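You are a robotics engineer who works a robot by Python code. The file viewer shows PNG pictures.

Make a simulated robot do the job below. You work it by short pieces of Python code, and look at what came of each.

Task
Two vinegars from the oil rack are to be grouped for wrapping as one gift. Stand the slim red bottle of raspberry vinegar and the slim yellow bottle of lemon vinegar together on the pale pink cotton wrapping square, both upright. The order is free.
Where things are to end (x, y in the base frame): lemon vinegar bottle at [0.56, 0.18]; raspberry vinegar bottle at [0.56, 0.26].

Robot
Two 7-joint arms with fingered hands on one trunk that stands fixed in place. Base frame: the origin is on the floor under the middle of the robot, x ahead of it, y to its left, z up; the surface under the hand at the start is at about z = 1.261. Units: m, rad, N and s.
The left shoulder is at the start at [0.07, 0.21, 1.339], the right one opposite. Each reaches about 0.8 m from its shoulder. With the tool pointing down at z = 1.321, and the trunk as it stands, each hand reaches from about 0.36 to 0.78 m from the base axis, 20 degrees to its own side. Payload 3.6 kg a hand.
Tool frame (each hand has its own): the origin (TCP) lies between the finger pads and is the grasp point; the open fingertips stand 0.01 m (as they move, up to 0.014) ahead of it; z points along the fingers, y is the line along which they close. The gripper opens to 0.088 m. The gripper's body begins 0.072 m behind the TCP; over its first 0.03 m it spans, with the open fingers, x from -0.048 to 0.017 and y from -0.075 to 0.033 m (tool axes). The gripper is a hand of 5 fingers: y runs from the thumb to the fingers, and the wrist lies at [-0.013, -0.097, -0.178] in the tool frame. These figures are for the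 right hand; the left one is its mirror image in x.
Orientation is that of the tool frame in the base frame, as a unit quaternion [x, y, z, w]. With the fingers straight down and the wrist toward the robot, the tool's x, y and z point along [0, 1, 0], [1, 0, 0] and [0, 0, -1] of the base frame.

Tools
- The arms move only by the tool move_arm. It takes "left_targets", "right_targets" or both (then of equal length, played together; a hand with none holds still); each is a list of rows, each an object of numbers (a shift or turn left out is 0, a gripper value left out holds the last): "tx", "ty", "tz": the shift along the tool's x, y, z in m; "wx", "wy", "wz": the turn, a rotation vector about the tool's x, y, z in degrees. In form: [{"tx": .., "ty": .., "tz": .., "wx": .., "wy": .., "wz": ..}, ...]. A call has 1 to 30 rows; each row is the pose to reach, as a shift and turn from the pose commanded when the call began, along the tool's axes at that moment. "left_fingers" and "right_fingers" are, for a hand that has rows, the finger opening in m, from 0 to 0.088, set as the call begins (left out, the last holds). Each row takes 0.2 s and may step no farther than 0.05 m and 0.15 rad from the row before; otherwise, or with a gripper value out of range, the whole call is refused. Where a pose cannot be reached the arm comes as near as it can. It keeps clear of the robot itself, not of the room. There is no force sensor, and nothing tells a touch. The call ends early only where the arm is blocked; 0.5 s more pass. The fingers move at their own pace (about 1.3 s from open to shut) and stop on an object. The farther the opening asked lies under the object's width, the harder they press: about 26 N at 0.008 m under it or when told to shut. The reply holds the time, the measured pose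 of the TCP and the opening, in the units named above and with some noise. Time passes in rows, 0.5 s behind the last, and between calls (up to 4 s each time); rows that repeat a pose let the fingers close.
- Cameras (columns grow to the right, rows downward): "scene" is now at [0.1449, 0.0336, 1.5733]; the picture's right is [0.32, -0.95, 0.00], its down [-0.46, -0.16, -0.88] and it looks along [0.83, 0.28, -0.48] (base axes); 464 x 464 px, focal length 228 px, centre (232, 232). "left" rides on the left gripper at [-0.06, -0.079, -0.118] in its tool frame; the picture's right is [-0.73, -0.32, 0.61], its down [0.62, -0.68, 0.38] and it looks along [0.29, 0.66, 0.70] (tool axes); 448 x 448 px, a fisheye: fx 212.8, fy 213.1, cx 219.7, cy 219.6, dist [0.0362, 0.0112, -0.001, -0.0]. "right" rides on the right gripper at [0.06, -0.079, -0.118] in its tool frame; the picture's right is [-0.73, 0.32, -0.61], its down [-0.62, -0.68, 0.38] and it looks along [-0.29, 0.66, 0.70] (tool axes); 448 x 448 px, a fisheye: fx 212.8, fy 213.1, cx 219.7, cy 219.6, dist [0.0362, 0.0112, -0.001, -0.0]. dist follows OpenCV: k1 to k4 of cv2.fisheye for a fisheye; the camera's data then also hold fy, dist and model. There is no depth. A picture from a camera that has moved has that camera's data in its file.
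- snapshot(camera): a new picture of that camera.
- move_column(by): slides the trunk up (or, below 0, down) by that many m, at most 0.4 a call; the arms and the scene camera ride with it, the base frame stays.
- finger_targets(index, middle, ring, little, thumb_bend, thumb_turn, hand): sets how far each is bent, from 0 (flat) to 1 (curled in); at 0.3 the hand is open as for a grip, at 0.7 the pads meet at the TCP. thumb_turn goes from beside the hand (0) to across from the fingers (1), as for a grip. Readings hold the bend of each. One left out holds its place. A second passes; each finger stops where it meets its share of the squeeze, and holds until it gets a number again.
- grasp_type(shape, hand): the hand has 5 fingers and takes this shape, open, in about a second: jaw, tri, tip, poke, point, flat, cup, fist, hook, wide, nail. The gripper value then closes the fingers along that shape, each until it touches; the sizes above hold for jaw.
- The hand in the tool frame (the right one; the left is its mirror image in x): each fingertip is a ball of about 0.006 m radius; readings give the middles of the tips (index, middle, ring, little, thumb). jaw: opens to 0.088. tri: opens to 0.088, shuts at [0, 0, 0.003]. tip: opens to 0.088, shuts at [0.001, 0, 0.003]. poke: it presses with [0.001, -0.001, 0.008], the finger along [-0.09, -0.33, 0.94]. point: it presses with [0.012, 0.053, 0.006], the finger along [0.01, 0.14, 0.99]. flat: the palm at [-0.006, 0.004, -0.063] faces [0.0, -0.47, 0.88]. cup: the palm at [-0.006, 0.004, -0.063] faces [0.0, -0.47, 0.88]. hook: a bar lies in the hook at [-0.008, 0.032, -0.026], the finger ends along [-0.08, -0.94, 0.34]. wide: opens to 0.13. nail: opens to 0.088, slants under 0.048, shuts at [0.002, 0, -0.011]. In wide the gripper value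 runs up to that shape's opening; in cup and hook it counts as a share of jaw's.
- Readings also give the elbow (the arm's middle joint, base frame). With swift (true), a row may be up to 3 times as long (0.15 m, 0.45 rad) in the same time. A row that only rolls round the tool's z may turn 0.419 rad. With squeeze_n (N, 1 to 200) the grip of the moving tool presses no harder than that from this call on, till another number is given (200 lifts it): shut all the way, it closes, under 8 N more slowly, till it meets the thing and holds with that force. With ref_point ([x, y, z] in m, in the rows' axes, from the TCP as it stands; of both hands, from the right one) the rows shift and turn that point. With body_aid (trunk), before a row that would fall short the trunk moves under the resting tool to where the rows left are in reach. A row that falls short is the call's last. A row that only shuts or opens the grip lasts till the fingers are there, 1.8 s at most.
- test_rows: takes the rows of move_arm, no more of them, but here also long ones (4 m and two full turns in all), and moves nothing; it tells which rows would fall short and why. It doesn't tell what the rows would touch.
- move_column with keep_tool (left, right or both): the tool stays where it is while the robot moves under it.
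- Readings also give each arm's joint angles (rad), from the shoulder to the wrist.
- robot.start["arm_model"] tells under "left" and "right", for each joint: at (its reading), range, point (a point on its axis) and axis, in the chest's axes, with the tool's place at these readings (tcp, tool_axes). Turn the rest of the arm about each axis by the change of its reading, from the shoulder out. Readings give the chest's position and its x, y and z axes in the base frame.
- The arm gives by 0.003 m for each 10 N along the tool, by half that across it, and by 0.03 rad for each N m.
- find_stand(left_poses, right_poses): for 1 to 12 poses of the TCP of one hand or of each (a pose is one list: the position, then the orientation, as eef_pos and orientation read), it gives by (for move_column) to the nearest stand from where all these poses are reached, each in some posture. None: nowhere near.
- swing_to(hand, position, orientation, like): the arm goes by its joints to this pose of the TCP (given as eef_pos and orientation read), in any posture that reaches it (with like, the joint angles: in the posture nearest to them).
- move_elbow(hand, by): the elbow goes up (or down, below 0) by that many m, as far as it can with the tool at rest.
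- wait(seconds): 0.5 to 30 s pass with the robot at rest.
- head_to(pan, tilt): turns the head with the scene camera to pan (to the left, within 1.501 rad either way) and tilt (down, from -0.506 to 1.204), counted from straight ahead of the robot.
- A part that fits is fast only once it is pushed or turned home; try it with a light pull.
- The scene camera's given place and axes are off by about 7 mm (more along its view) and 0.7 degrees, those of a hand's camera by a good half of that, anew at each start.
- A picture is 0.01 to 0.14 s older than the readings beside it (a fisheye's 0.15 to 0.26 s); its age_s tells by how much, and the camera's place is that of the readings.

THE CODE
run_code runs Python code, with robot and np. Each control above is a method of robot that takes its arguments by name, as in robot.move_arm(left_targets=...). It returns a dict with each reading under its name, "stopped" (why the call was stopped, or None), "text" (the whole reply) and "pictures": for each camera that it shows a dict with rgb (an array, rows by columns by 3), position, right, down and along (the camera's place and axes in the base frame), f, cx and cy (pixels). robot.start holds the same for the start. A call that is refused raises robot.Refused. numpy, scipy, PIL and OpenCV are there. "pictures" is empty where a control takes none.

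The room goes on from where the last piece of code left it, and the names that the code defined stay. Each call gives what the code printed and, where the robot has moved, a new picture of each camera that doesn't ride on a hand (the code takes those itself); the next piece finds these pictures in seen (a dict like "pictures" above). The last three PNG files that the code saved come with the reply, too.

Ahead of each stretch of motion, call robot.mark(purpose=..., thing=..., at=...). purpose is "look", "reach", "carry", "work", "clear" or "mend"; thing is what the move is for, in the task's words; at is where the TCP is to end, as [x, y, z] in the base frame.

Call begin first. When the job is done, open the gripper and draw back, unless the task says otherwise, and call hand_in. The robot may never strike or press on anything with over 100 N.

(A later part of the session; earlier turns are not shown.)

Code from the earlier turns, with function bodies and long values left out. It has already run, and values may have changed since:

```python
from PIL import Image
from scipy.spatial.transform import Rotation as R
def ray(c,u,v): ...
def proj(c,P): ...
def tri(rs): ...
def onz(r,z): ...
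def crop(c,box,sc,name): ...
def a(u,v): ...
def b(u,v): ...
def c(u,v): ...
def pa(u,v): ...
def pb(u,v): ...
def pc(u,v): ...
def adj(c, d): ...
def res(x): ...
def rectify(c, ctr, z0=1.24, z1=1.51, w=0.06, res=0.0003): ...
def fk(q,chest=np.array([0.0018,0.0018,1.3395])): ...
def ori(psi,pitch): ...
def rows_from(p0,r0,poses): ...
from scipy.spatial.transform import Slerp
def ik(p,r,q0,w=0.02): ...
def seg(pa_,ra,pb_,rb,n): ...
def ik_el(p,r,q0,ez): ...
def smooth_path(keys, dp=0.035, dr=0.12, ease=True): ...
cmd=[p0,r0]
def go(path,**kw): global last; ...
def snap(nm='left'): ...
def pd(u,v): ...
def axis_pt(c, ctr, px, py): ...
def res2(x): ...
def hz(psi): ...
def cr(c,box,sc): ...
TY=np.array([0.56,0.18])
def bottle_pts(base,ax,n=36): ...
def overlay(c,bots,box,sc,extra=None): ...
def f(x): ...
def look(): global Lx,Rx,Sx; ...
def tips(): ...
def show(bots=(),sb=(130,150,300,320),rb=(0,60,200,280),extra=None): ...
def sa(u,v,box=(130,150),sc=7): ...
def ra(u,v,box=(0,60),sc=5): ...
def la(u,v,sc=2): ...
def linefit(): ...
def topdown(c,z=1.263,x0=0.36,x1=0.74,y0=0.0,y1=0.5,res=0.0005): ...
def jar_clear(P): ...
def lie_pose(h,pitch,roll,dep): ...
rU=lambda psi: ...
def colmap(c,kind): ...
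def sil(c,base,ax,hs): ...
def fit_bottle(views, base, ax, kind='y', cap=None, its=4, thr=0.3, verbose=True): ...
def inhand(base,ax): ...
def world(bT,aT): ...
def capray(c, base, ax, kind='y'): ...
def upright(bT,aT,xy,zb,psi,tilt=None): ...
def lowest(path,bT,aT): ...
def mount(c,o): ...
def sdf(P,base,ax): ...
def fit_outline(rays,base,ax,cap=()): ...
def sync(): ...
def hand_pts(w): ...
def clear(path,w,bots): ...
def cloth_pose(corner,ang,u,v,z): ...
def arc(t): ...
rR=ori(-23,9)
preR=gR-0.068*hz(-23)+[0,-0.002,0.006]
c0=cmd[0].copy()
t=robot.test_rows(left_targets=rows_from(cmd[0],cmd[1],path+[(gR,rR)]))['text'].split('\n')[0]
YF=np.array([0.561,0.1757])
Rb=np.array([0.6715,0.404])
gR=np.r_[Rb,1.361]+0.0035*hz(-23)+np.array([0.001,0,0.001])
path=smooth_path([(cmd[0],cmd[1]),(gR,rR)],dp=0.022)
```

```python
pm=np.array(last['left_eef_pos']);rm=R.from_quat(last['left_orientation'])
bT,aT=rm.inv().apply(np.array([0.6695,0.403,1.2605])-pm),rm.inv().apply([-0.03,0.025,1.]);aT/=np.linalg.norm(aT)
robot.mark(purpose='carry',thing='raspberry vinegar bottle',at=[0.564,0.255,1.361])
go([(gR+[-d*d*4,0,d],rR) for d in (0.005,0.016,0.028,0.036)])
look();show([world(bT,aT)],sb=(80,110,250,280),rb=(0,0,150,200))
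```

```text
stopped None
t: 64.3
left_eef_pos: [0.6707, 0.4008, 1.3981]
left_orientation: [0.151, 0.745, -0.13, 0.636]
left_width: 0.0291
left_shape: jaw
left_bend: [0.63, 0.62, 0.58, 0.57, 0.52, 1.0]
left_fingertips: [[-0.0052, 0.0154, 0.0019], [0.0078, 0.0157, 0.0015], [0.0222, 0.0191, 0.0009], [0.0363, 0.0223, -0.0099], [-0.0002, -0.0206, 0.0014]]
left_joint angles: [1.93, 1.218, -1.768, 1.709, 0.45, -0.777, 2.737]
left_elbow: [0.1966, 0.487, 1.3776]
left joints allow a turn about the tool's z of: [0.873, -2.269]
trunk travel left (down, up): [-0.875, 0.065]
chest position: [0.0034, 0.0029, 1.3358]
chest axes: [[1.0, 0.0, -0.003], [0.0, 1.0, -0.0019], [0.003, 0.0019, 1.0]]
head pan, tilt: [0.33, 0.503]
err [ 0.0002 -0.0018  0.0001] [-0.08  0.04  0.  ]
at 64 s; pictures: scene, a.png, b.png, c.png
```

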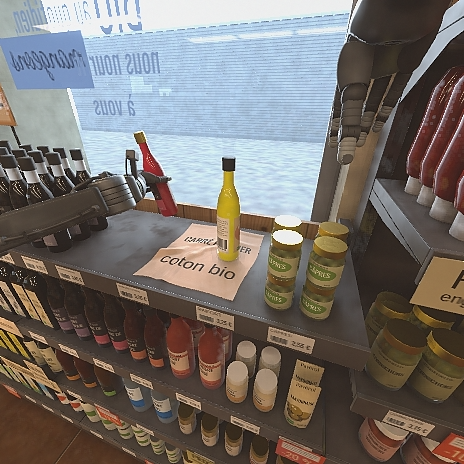

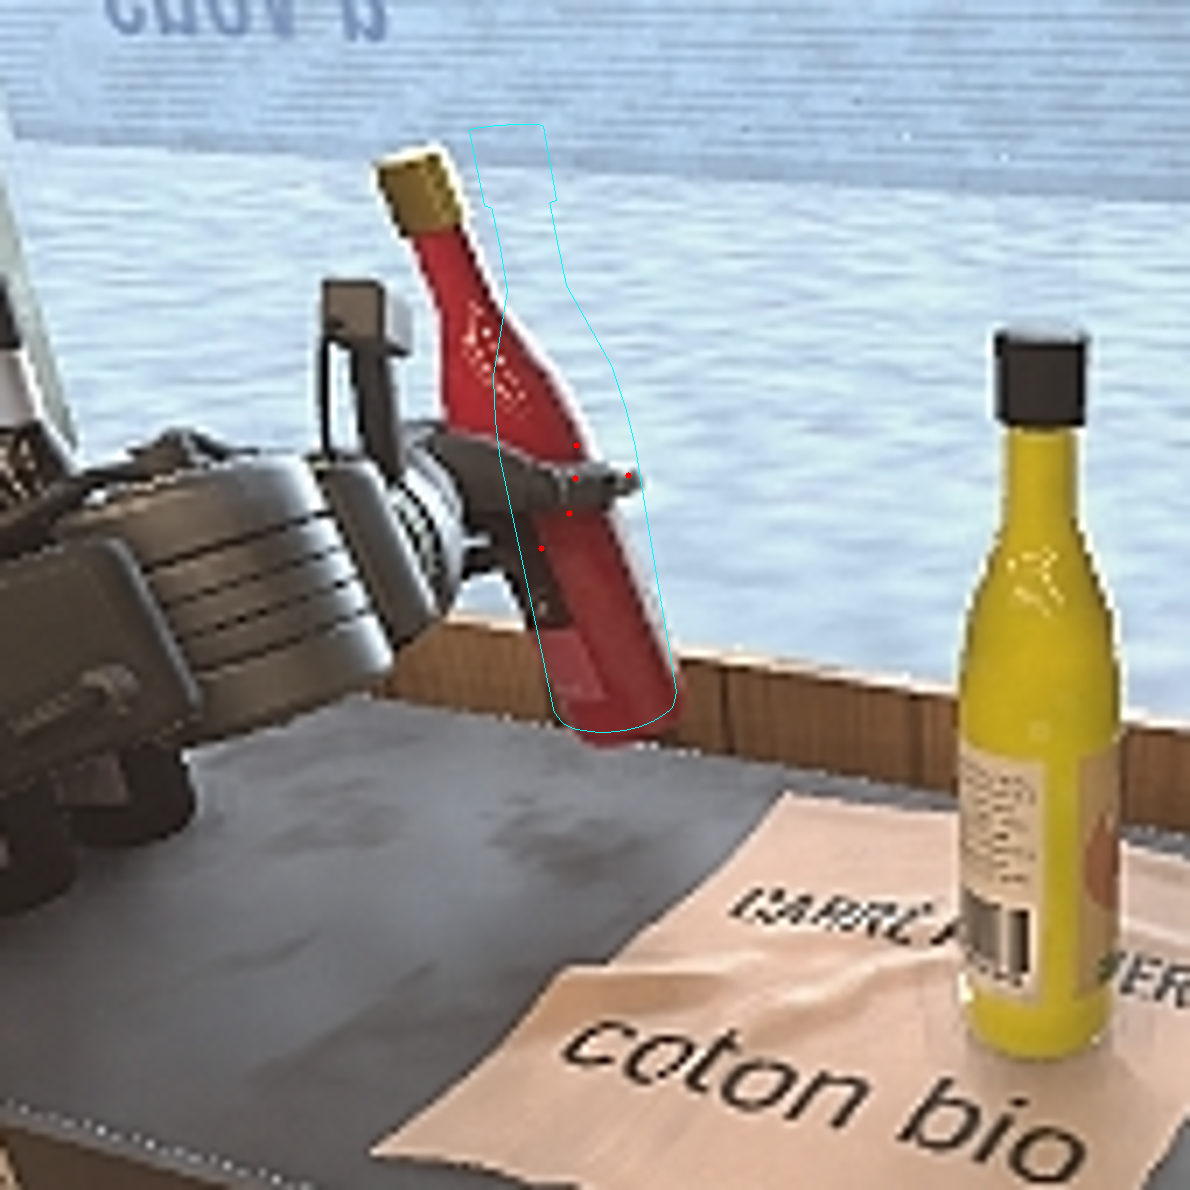

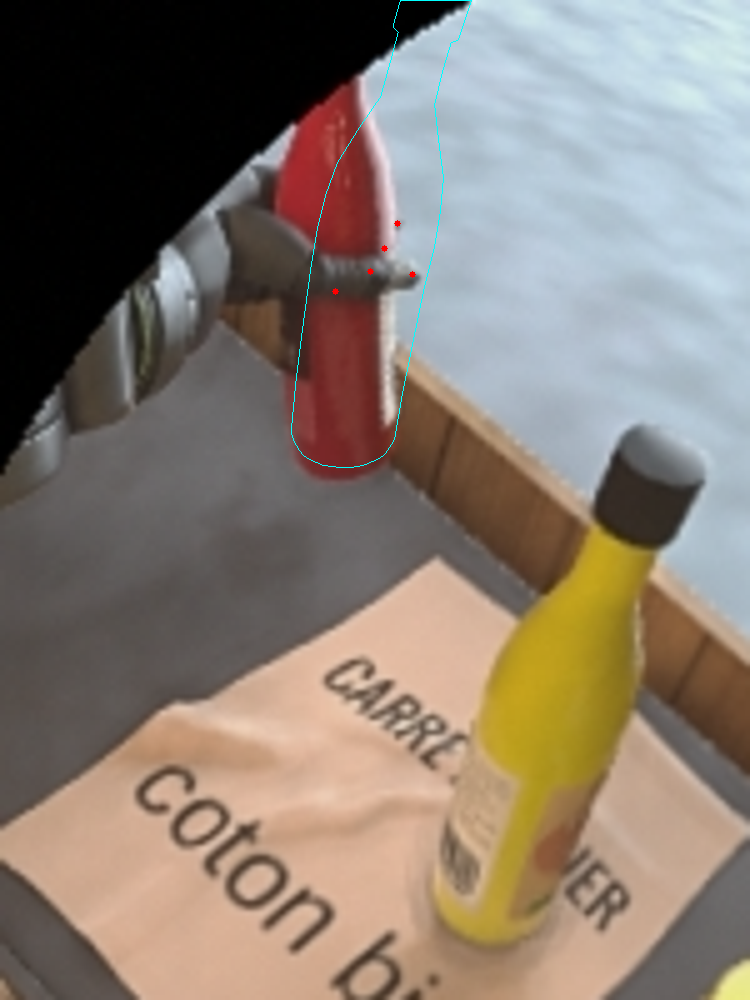

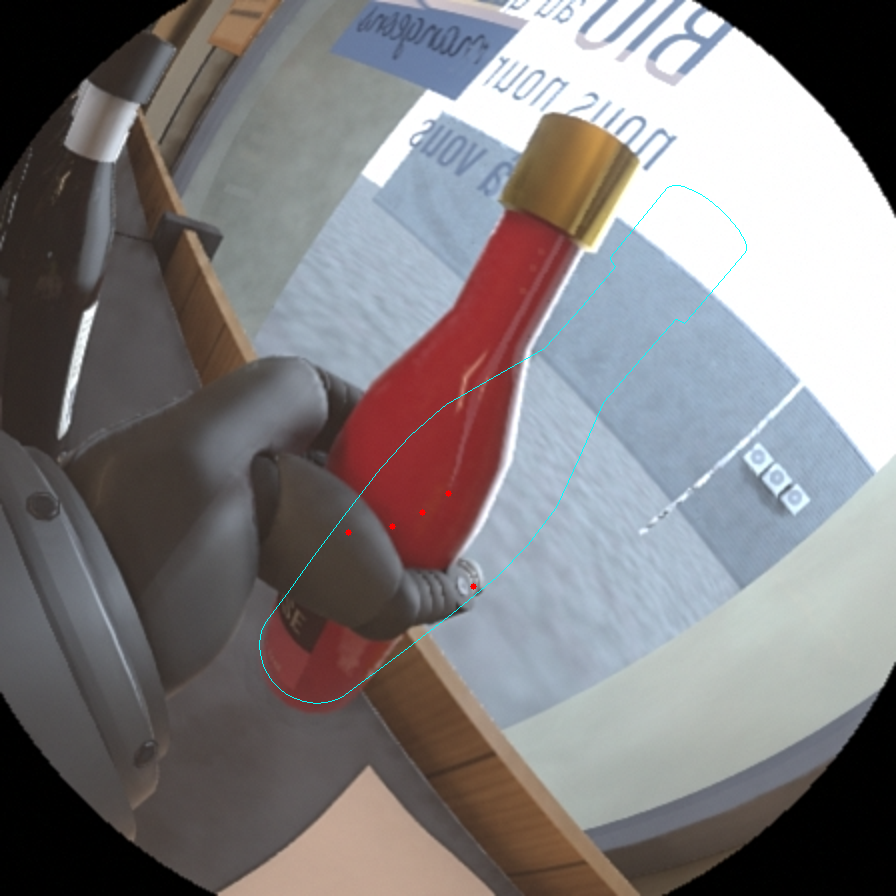

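```python
sb=(80,110)
capr=[sa(421,192,sb),la(570,180)];capc,e=tri(capr);print(capc,e)
b0,a0=world(bT,aT);a0=(capc-b0);a0/=np.linalg.norm(a0);b0=capc-0.2115*a0
rays=[sa(565,715,sb),sa(684,700,sb),sa(622,745,sb),sa(442,390,sb),sa(575,405,sb),la(264,660),la(285,700),la(320,712),la(350,420),la(514,450),la(380,660)]
b2,a2=fit_outline(rays,b0,a0,capr);bT,aT=inhand(b2,a2);print(np.degrees(np.arccos(a2[2])))
show([(b2,a2)],sb=(80,110,250,280),rb=(0,0,150,200))
```

```text
[0.63310469 0.43012755 1.50068274] [0.0002, 0.0002]
res mm [-0.3 -0.2  1.9  0.3  0.1 -0.6  0.1  0.2  0.1  1.1 -1.9  0.  -0.1 -0.3
 -0.1 -0.1  0.5] 
base [0.6651 0.3948 1.2946] axis [-0.153  0.165  0.974]
in tool: axis [-0.93   0.091 -0.356] passes [ 0.      0.0025 -0.0258] at h 0.1104
  tip h 0.107 r 0.0308  tip h 0.095 r 0.0271  tip h 0.082 r 0.0258  tip h 0.073 r 0.0234  tip h 0.099 r 0.0337
13.039659525637
at 64 s; pictures: a.png, b.png, c.png
```

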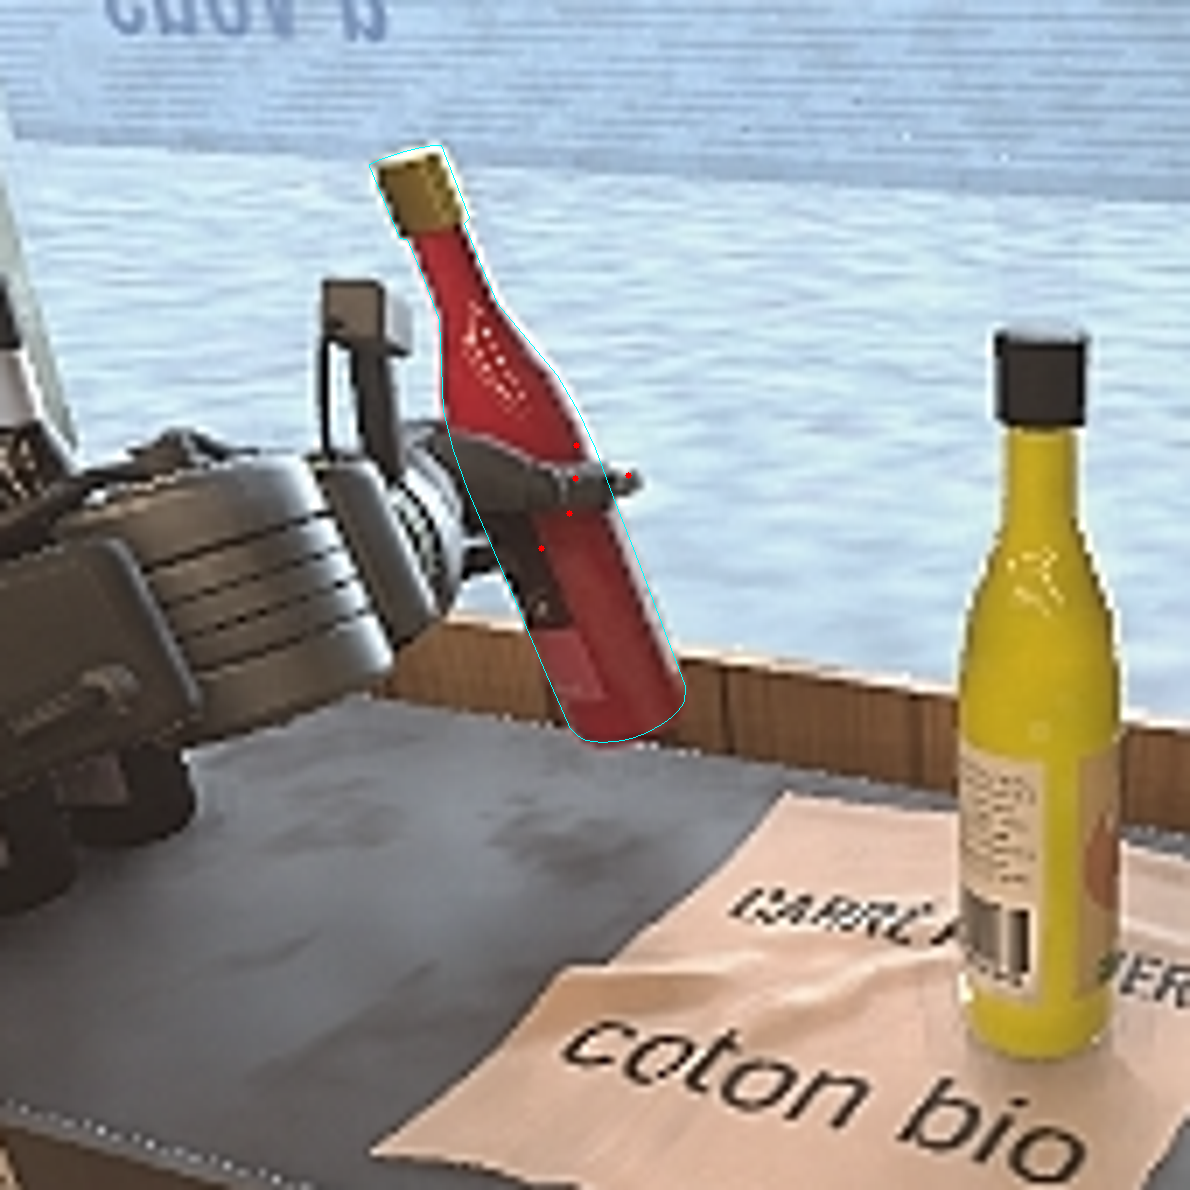

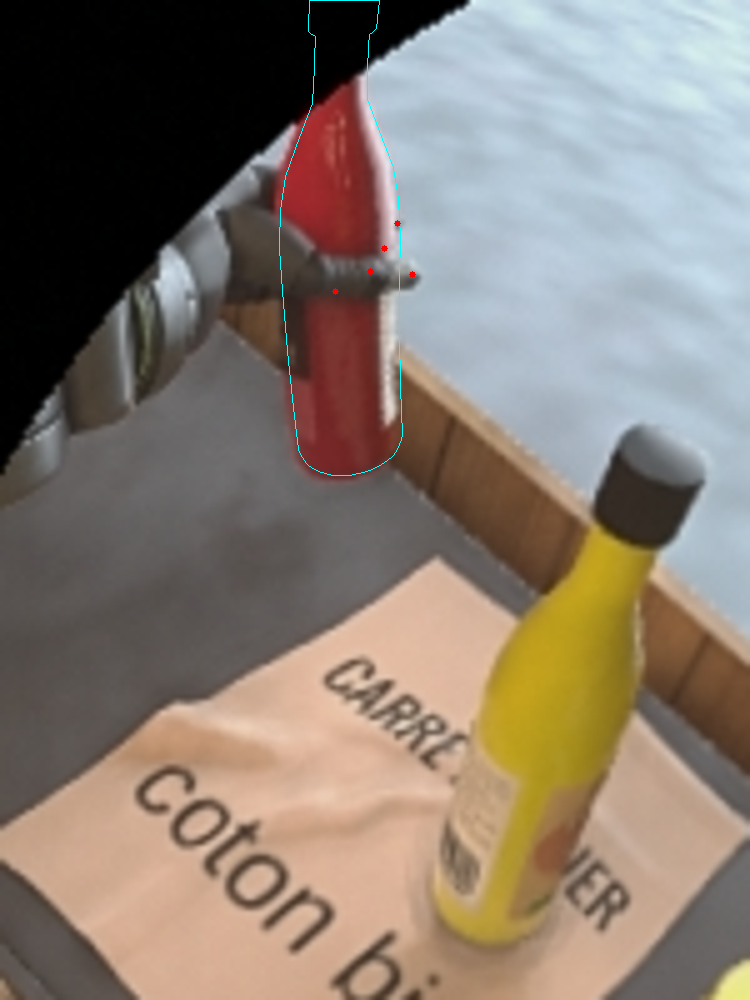

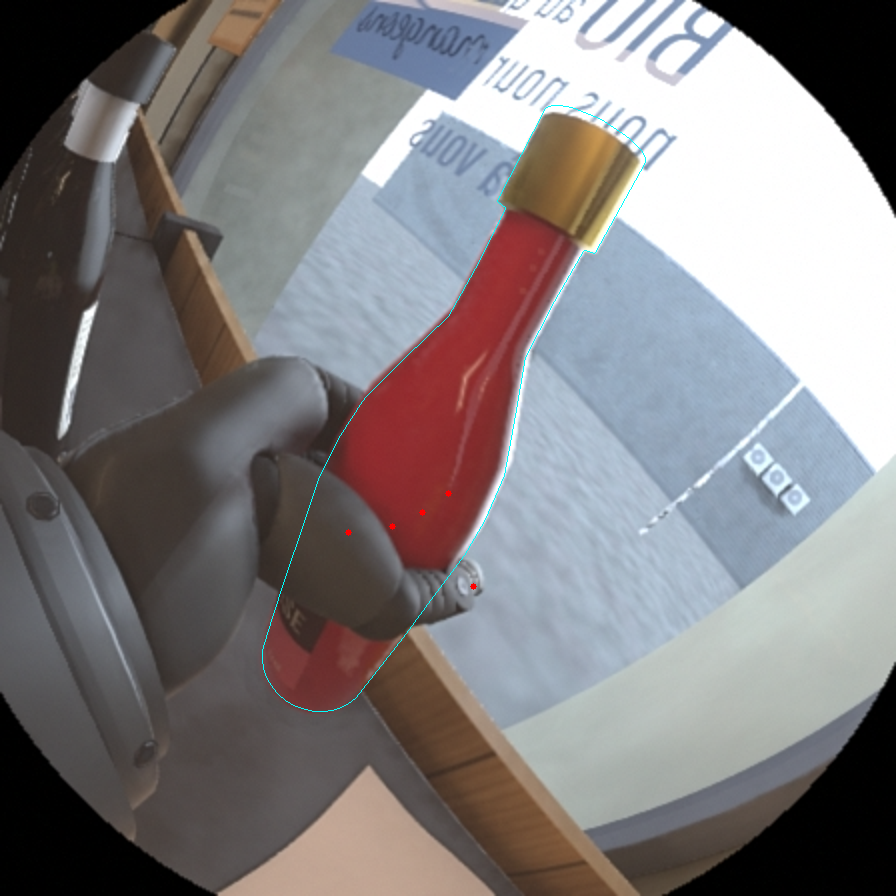

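```python
TR=np.array([0.56,0.262])
def plan(psi):
    pP,rP=upright(bT,aT,TR,1.263+0.02,psi)
    sl=Slerp([0,1],R.concatenate([cmd[1],rP]))
    return pP,rP,smooth_path([(cmd[0],cmd[1]),(np.array([0.635,0.37,1.405]),sl(0.25)),(pP+[0.008,0.04,0.016],sl(0.85)),(pP,rP)],dp=0.026,dr=0.09)
for psi in (-55,-62,-70,-78):
    pP,rP,path=plan(psi);dn=[(pP-[0,0,0.022],rP)];bk=[(pP-[0,0,0.015]-0.08*hz(psi),rP)]
    print(psi,len(path),pP.round(3),lowest(path,bT,aT).min().round(3),clear(path+dn,0.03,{'Y':YF})['Y'],clear(dn,0.08,{'Y':YF})['Y'],robot.test_rows(left_targets=rows_from(cmd[0],cmd[1],path+dn+bk))['text'].split('\n')[0])
    q=np.array(last['left_joint angles']);tr=[]
    for i,(p,r) in enumerate(path+dn+seg(*dn[0],*bk[0],4)):
        q,e=ik(p,r,q)
        if i%4==0 or i>=len(path)+3 or i==len(path): print('   ',i,q.round(2),round(e,3),fk(q)[2][3].round(2),fk(q)[2][5].round(2))
```

```text
-55 10 [0.572 0.241 1.384] 1.283 (0.018, 10) (0.013, 0) every row is in reach
    0 [ 1.93  1.24 -1.77  1.73  0.46 -0.74  2.71] 0.0 [0.19 0.49 1.38] [0.46 0.38 1.42]
    4 [ 2.04  1.37 -1.8   1.95  0.75 -0.63  2.34] 0.0 [0.15 0.51 1.37] [0.41 0.37 1.43]
    8 [ 2.06  1.34 -1.82  2.06  0.92 -0.58  2.15] 0.0 [0.16 0.5  1.38] [0.39 0.33 1.43]
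    10 [ 2.    1.34 -1.83  2.09  0.8  -0.55  2.24] 0.0 [0.16 0.5  1.37] [0.39 0.33 1.4 ]
    12 [ 2.04  1.47 -1.83  2.12  0.97 -0.52  2.04] 0.0 [0.13 0.51 1.36] [0.37 0.36 1.41]
    13 [ 2.05  1.53 -1.83  2.13  1.07 -0.52  1.92] 0.0 [0.11 0.52 1.35] [0.36 0.38 1.41]
    14 [ 2.07  1.6  -1.81  2.13  1.18 -0.52  1.79] 0.0 [0.09 0.52 1.34] [0.35 0.39 1.41]
-62 10 [0.569 0.24  1.384] 1.283 (0.02, 10) (0.019, 0) every row is in reach
    0 [ 1.93  1.25 -1.78  1.73  0.47 -0.73  2.7 ] 0.0 [0.19 0.49 1.38] [0.46 0.38 1.42]
    4 [ 2.05  1.38 -1.82  1.92  0.85 -0.54  2.24] 0.0 [0.15 0.51 1.37] [0.41 0.38 1.43]
    8 [ 2.08  1.35 -1.85  2.    1.19 -0.45  1.86] 0.0 [0.16 0.5  1.38] [0.4  0.35 1.43]
    10 [ 2.02  1.35 -1.87  2.02  1.08 -0.4   1.93] 0.0 [0.16 0.5  1.37] [0.4  0.35 1.4 ]
    12 [ 2.06  1.47 -1.87  2.03  1.34 -0.41  1.64] 0.0 [0.13 0.51 1.36] [0.38 0.38 1.41]
    13 [ 2.07  1.52 -1.86  2.02  1.47 -0.42  1.49] 0.0 [0.11 0.52 1.35] [0.38 0.4  1.41]
    14 [ 2.08  1.57 -1.85  2.01  1.6  -0.45  1.35] 0.0 [0.1  0.52 1.35] [0.37 0.42 1.41]
-70 12 [0.566 0.239 1.384] 1.283 (0.023, 12) (0.027, 0) every row is in reach
    0 [ 1.93  1.24 -1.78  1.72  0.46 -0.72  2.71] 0.0 [0.19 0.49 1.38] [0.46 0.39 1.42]
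    4 [ 2.04  1.37 -1.83  1.86  0.84 -0.5   2.26] 0.0 [0.15 0.51 1.37] [0.42 0.4  1.43]
    8 [ 2.1   1.39 -1.85  1.9   1.5  -0.41  1.54] 0.0 [0.15 0.51 1.38] [0.41 0.39 1.44]
    12 [ 2.02  1.35 -1.87  1.94  1.65 -0.33  1.33] 0.0 [0.16 0.5  1.37] [0.42 0.37 1.4 ]
    15 [ 2.    1.48 -1.8   1.89  2.02 -0.43  0.92] 0.0 [0.12 0.51 1.36] [0.4  0.43 1.41]
    16 [ 2.    1.52 -1.79  1.87  2.11 -0.47  0.81] 0.0 [0.11 0.52 1.35] [0.39 0.44 1.41]
-78 13 [0.563 0.238 1.384] 1.283 (0.026, 13) (0.035, 0) every row is in reach
    0 [ 1.92  1.24 -1.78  1.71  0.46 -0.72  2.71] 0.0 [0.19 0.49 1.38] [0.46 0.39 1.42]
    4 [ 2.05  1.37 -1.85  1.82  0.89 -0.45  2.21] 0.0 [0.15 0.51 1.37] [0.42 0.41 1.43]
    8 [ 2.07  1.4  -1.83  1.83  1.75 -0.39  1.28] 0.0 [0.14 0.51 1.37] [0.42 0.41 1.43]
    12 [ 1.93  1.32 -1.72  1.82  2.16 -0.45  0.81] 0.0 [0.17 0.5  1.37] [0.43 0.39 1.43]
    13 [ 1.88  1.33 -1.73  1.84  2.19 -0.4   0.75] 0.0 [0.17 0.5  1.37] [0.43 0.39 1.4 ]
    16 [ 1.84  1.43 -1.66  1.75  2.39 -0.55  0.51] 0.0 [0.14 0.51 1.36] [0.42 0.45 1.41]
    17 [ 1.84  1.45 -1.64  1.71  2.45 -0.61  0.45] 0.0 [0.13 0.51 1.36] [0.42 0.47 1.41]
at 64 s; pictures: scene
```

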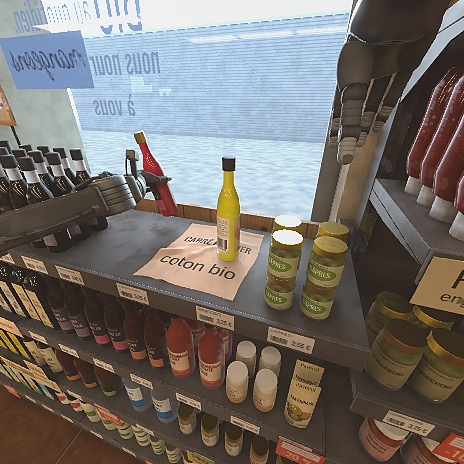

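```python
PSI=-66
pP,rP,path=plan(PSI)
robot.mark(purpose='carry',thing='raspberry vinegar bottle',at=[float(x) for x in pP-[0,0,0.022]])
go(path);look();show([world(bT,aT),(np.r_[YF,1.261],[0,0,1.])],sb=(110,125,280,295),rb=(0,10,200,230))
```

```text
stopped None
t: 66.8
left_eef_pos: [0.5687, 0.2386, 1.3856]
left_orientation: [0.482, 0.667, -0.286, 0.49]
left_width: 0.0289
left_shape: jaw
left_bend: [0.63, 0.62, 0.58, 0.57, 0.52, 1.0]
left_fingertips: [[-0.0034, 0.0148, 0.0021], [0.0091, 0.0163, 0.0022], [0.0222, 0.0191, 0.0009], [0.0361, 0.0221, -0.0099], [-0.0002, -0.0206, 0.0014]]
left_joint angles: [2.032, 1.346, -1.799, 1.97, 1.414, -0.415, 1.611]
left_elbow: [0.1598, 0.5044, 1.377]
left joints allow a turn about the tool's z of: [0.175, -1.92]
trunk travel left (down, up): [-0.875, 0.065]
chest position: [0.0037, 0.0022, 1.3402]
chest axes: [[1.0, 0.0, -0.0027], [0.0, 1.0, -0.0015], [0.0027, 0.0015, 1.0]]
head pan, tilt: [0.33, 0.503]
err [ 0.0012 -0.0004  0.0016] [-0.01 -0.01 -0.13]
at 67 s; pictures: scene, a.png, b.png, c.png
```

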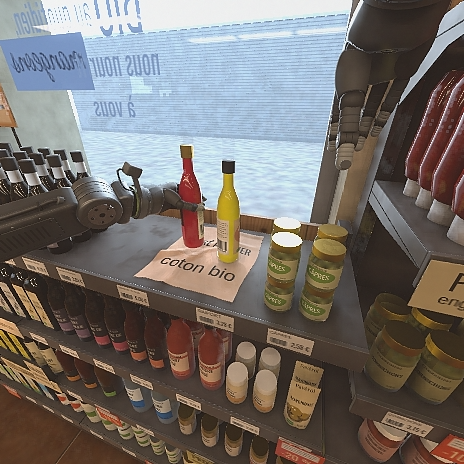

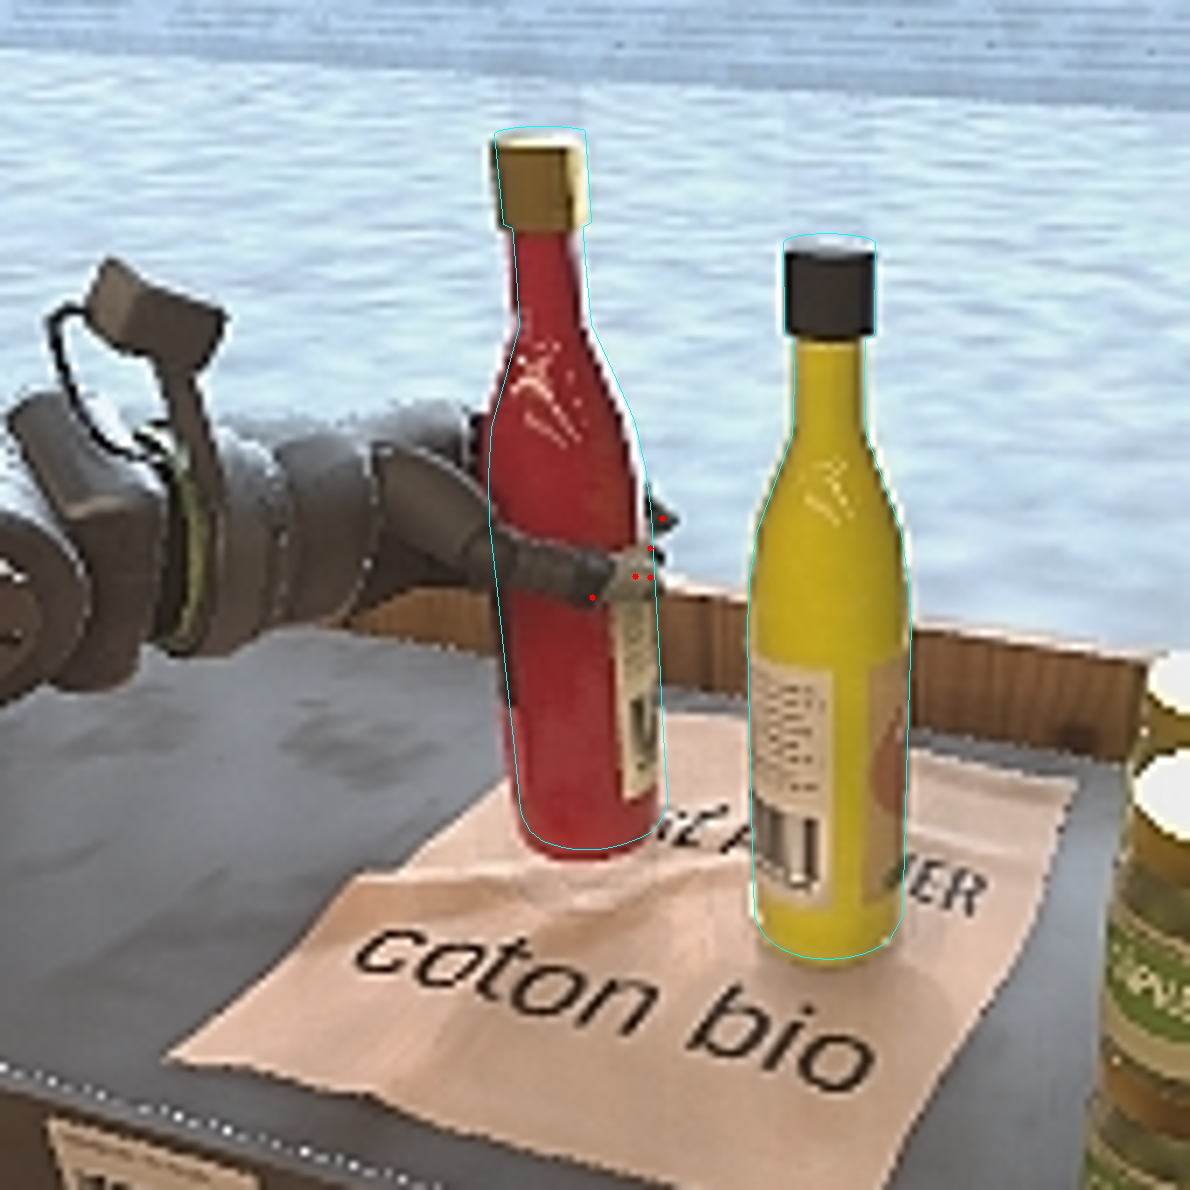

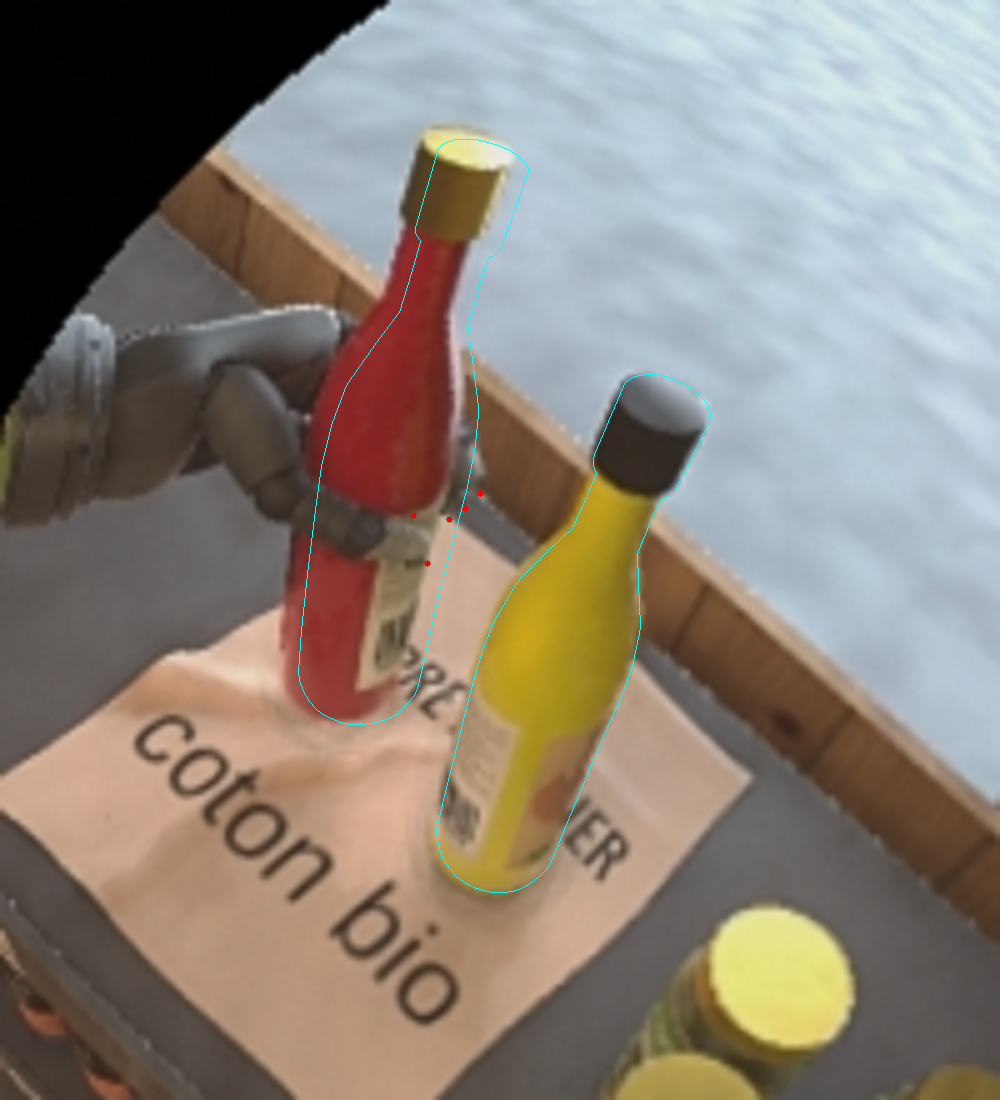

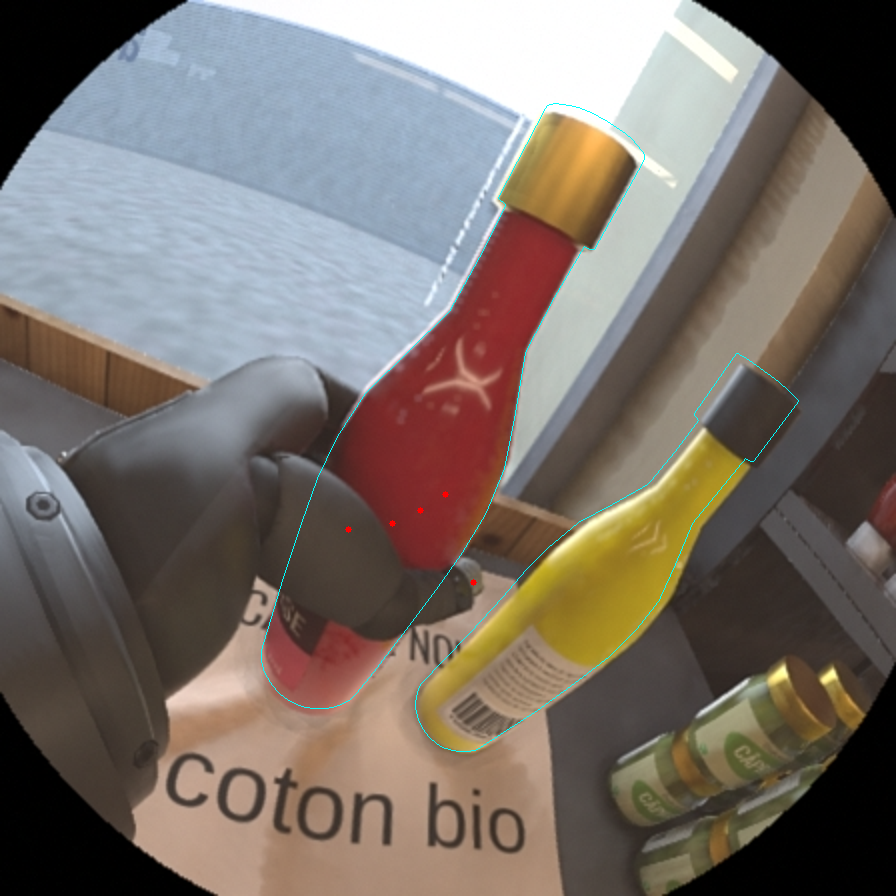

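```python
sb=(110,125)
capr=[sa(538,184,sb),la(570,180)]
rays=[sa(510,815,sb),sa(660,810,sb),sa(585,860,sb),sa(480,480,sb),sa(642,480,sb),la(264,660),la(285,700),la(320,712),la(350,420),la(512,450),la(380,660)]
b2,a2=fit_outline(rays,*world(bT,aT),capr);bT,aT=inhand(b2,a2)
pP,rP=upright(bT,aT,TR,1.259,PSI);pP=pP+sync()*[0.5,0.5,0.5];print(pP,clear([(pP,rP)],0.08,{'Y':YF}))
sl=Slerp([0,1],R.concatenate([cmd[1],rP]))
path=[(cmd[0]+(pP-cmd[0])*t,sl(u)) for t,u in ((0.25,0.45),(0.55,0.9),(0.8,1),(0.95,1),(1,1))]
robot.mark(purpose='carry',thing='raspberry vinegar bottle',at=[float(x) for x in pP])
go(path);look();show([(np.r_[TR,1.2595],[0,0,1.]),(np.r_[YF,1.2595],[0,0,1.])],sb=(110,125,280,295),rb=(0,10,200,230))
```

```text
res mm [ 1.9 -0.5  1.9  0.8  0.2 -2.7 -1.3  0.  -0.7  1.2 -0.7 -0.1  0.1 -0.1
 -0.1 -0.   0.6] 
base [0.5599 0.2629 1.2835] axis [-0.008 -0.004  1.   ]
in tool: axis [-0.931  0.082 -0.355] passes [ 0.      0.0007 -0.0276] at h 0.112
  tip h 0.106 r 0.0324  tip h 0.094 r 0.0300  tip h 0.083 r 0.0280  tip h 0.074 r 0.0249  tip h 0.100 r 0.0340
[0.56926464 0.23839538 1.36034199] {'Y': (0.021, 0), 'dark': (0.149, 0), 'jars': (0.133, 0), 'shelf': (0.068, 0), 'rail': (0.111, 0)}
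stopped None
t: 68.1
left_eef_pos: [0.5678, 0.2399, 1.3634]
left_orientation: [0.479, 0.67, -0.286, 0.49]
left_width: 0.0292
left_shape: jaw
left_bend: [0.63, 0.62, 0.58, 0.57, 0.52, 1.0]
left_fingertips: [[-0.0034, 0.0148, 0.0021], [0.0091, 0.0163, 0.0022], [0.0222, 0.0191, 0.0009], [0.035, 0.0231, -0.0105], [-0.0002, -0.0206, 0.0014]]
left_joint angles: [1.981, 1.358, -1.812, 1.991, 1.318, -0.375, 1.679]
left_elbow: [0.1571, 0.5051, 1.3708]
left joints allow a turn about the tool's z of: [0.175, -1.92]
trunk travel left (down, up): [-0.875, 0.065]
chest position: [0.0026, 0.0009, 1.3405]
chest axes: [[1.0, 0.0, -0.0016], [0.0, 1.0, -0.0012], [0.0016, 0.0012, 1.0]]
head pan, tilt: [0.33, 0.503]
err [-0.0015  0.0015  0.0031] [ 0.17 -0.21  0.07]
at 68 s; pictures: scene, a.png, b.png, c.png
```

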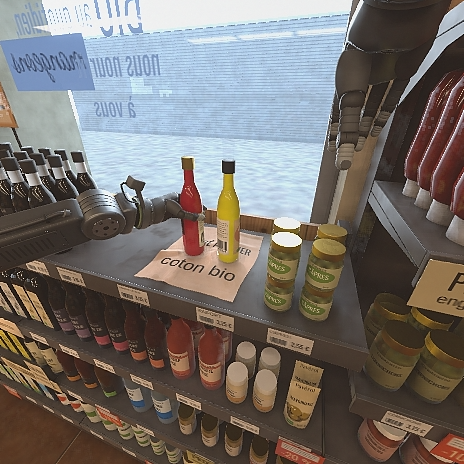

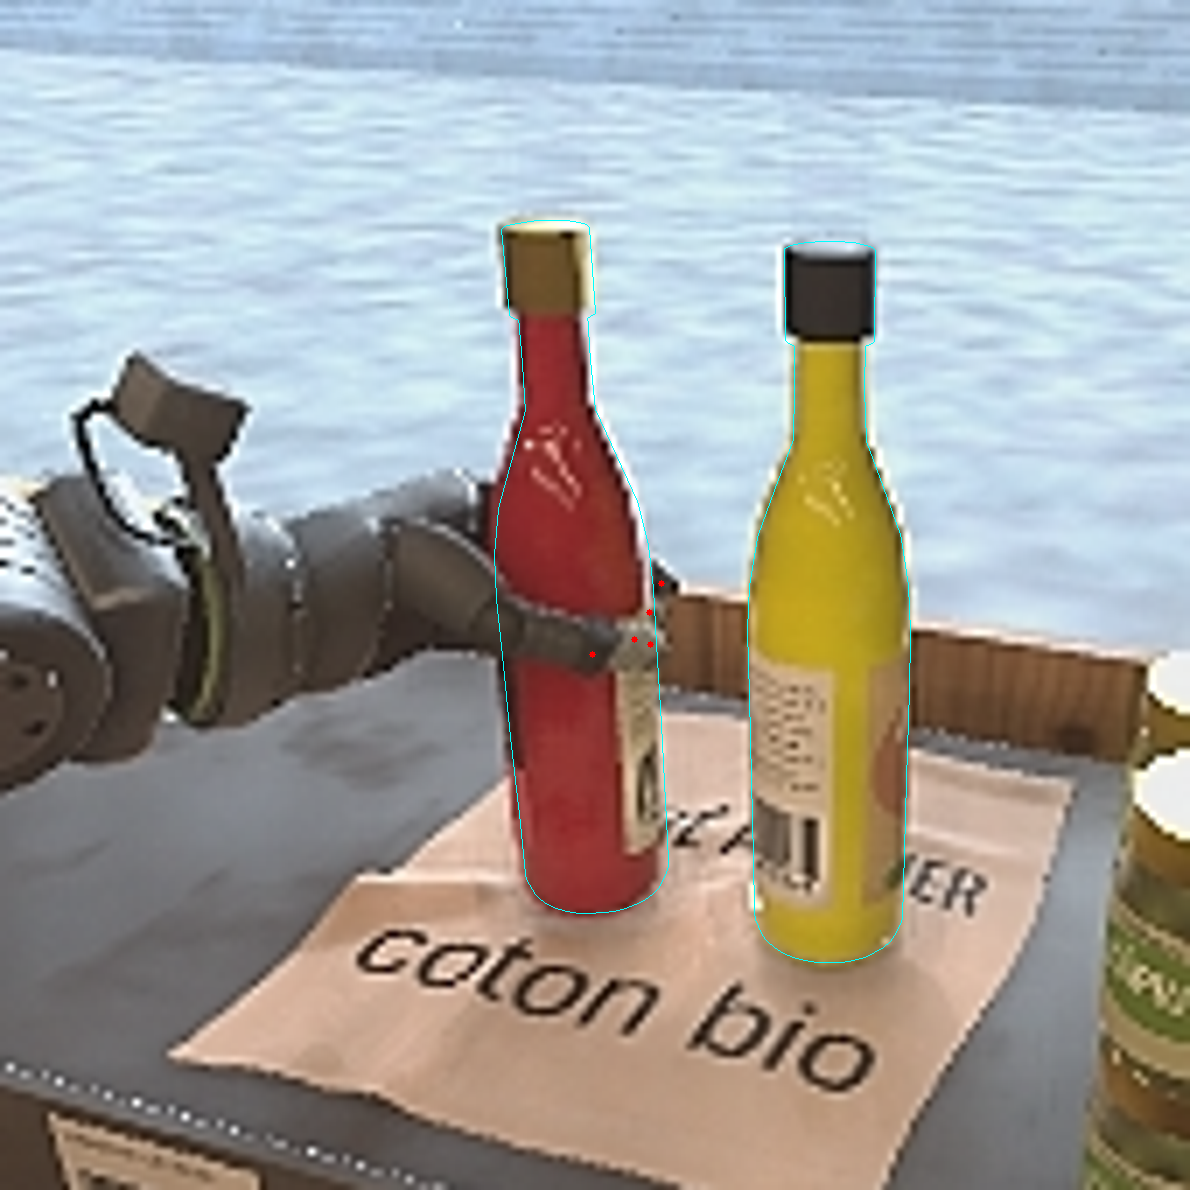

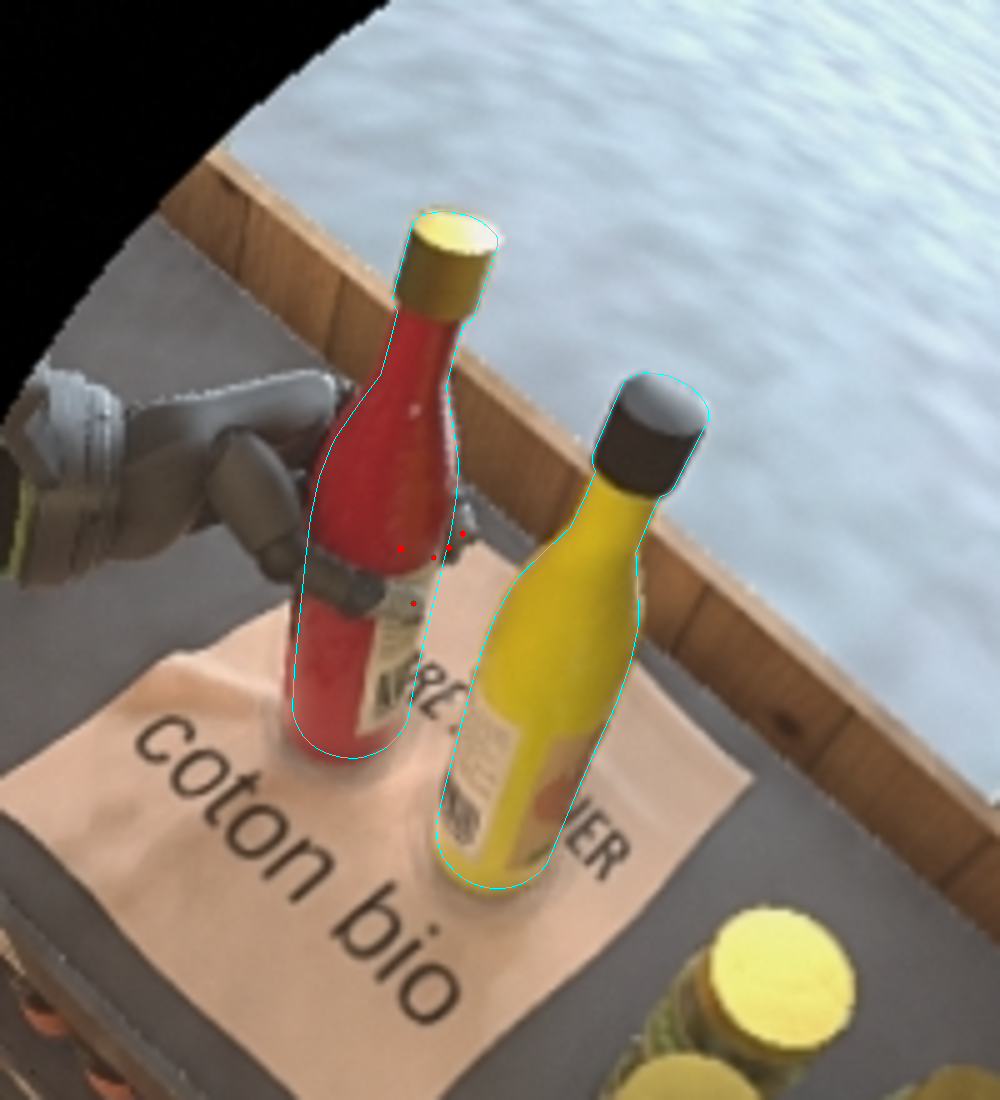

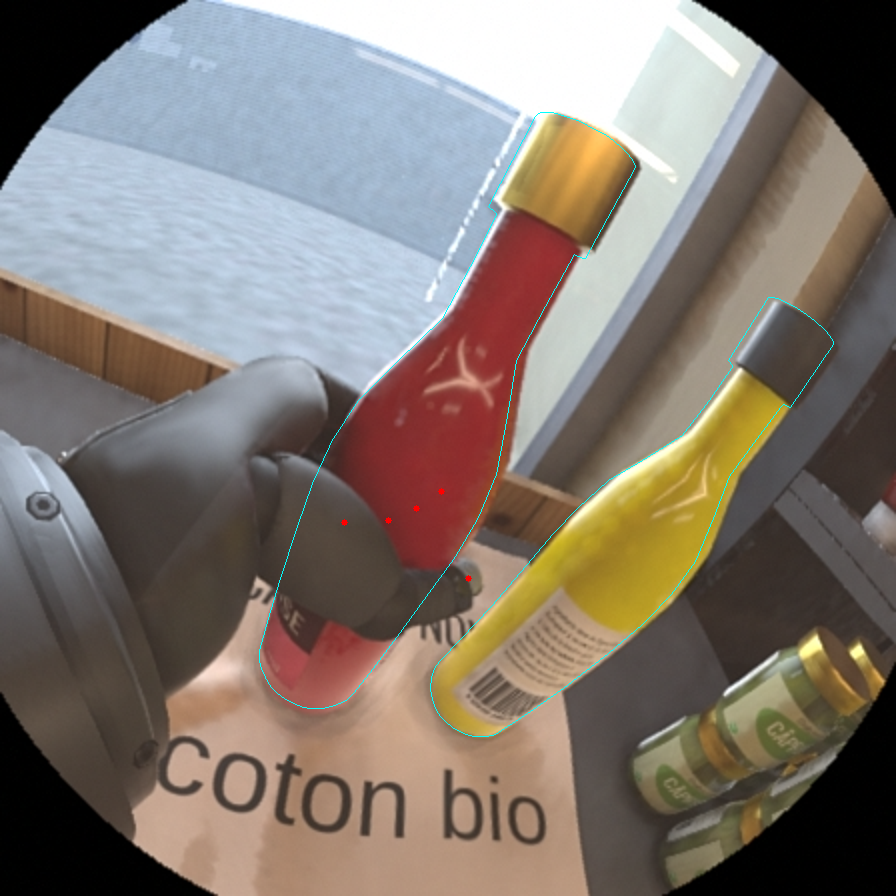

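```python
robot.mark(purpose='clear',thing='raspberry vinegar bottle',at=[float(x) for x in cmd[0]])
go([(cmd[0],cmd[1])],left_fingers=0.088)
look();show([(np.r_[TR,1.2595],[0,0,1.]),(np.r_[YF,1.2595],[0,0,1.])],sb=(110,125,280,295),rb=(0,10,200,230))
```

```text
stopped None
t: 70.3
left_eef_pos: [0.5699, 0.2381, 1.3606]
left_orientation: [0.479, 0.672, -0.286, 0.487]
left_width: 0.0878
left_shape: jaw
left_bend: [0.3, 0.3, 0.3, 0.32, 0.3, 0.98]
left_fingertips: [[-0.005, 0.0492, 0.0026], [0.0097, 0.0503, 0.0046], [0.0241, 0.0516, -0.0001], [0.0356, 0.0473, -0.0162], [0.0001, -0.0498, 0.0008]]
left_joint angles: [1.979, 1.354, -1.812, 1.99, 1.314, -0.377, 1.682]
left_elbow: [0.159, 0.5057, 1.372]
left joints allow a turn about the tool's z of: [0.175, -1.92]
trunk travel left (down, up): [-0.875, 0.065]
chest position: [0.0031, 0.0011, 1.3404]
chest axes: [[1.0, 0.0, -0.002], [0.0, 1.0, -0.0013], [0.002, 0.0013, 1.0]]
head pan, tilt: [0.33, 0.503]
err [ 0.0006 -0.0003  0.0003] [0.41 0.13 0.08]
at 70 s; pictures: scene, a.png, b.png, c.png
```

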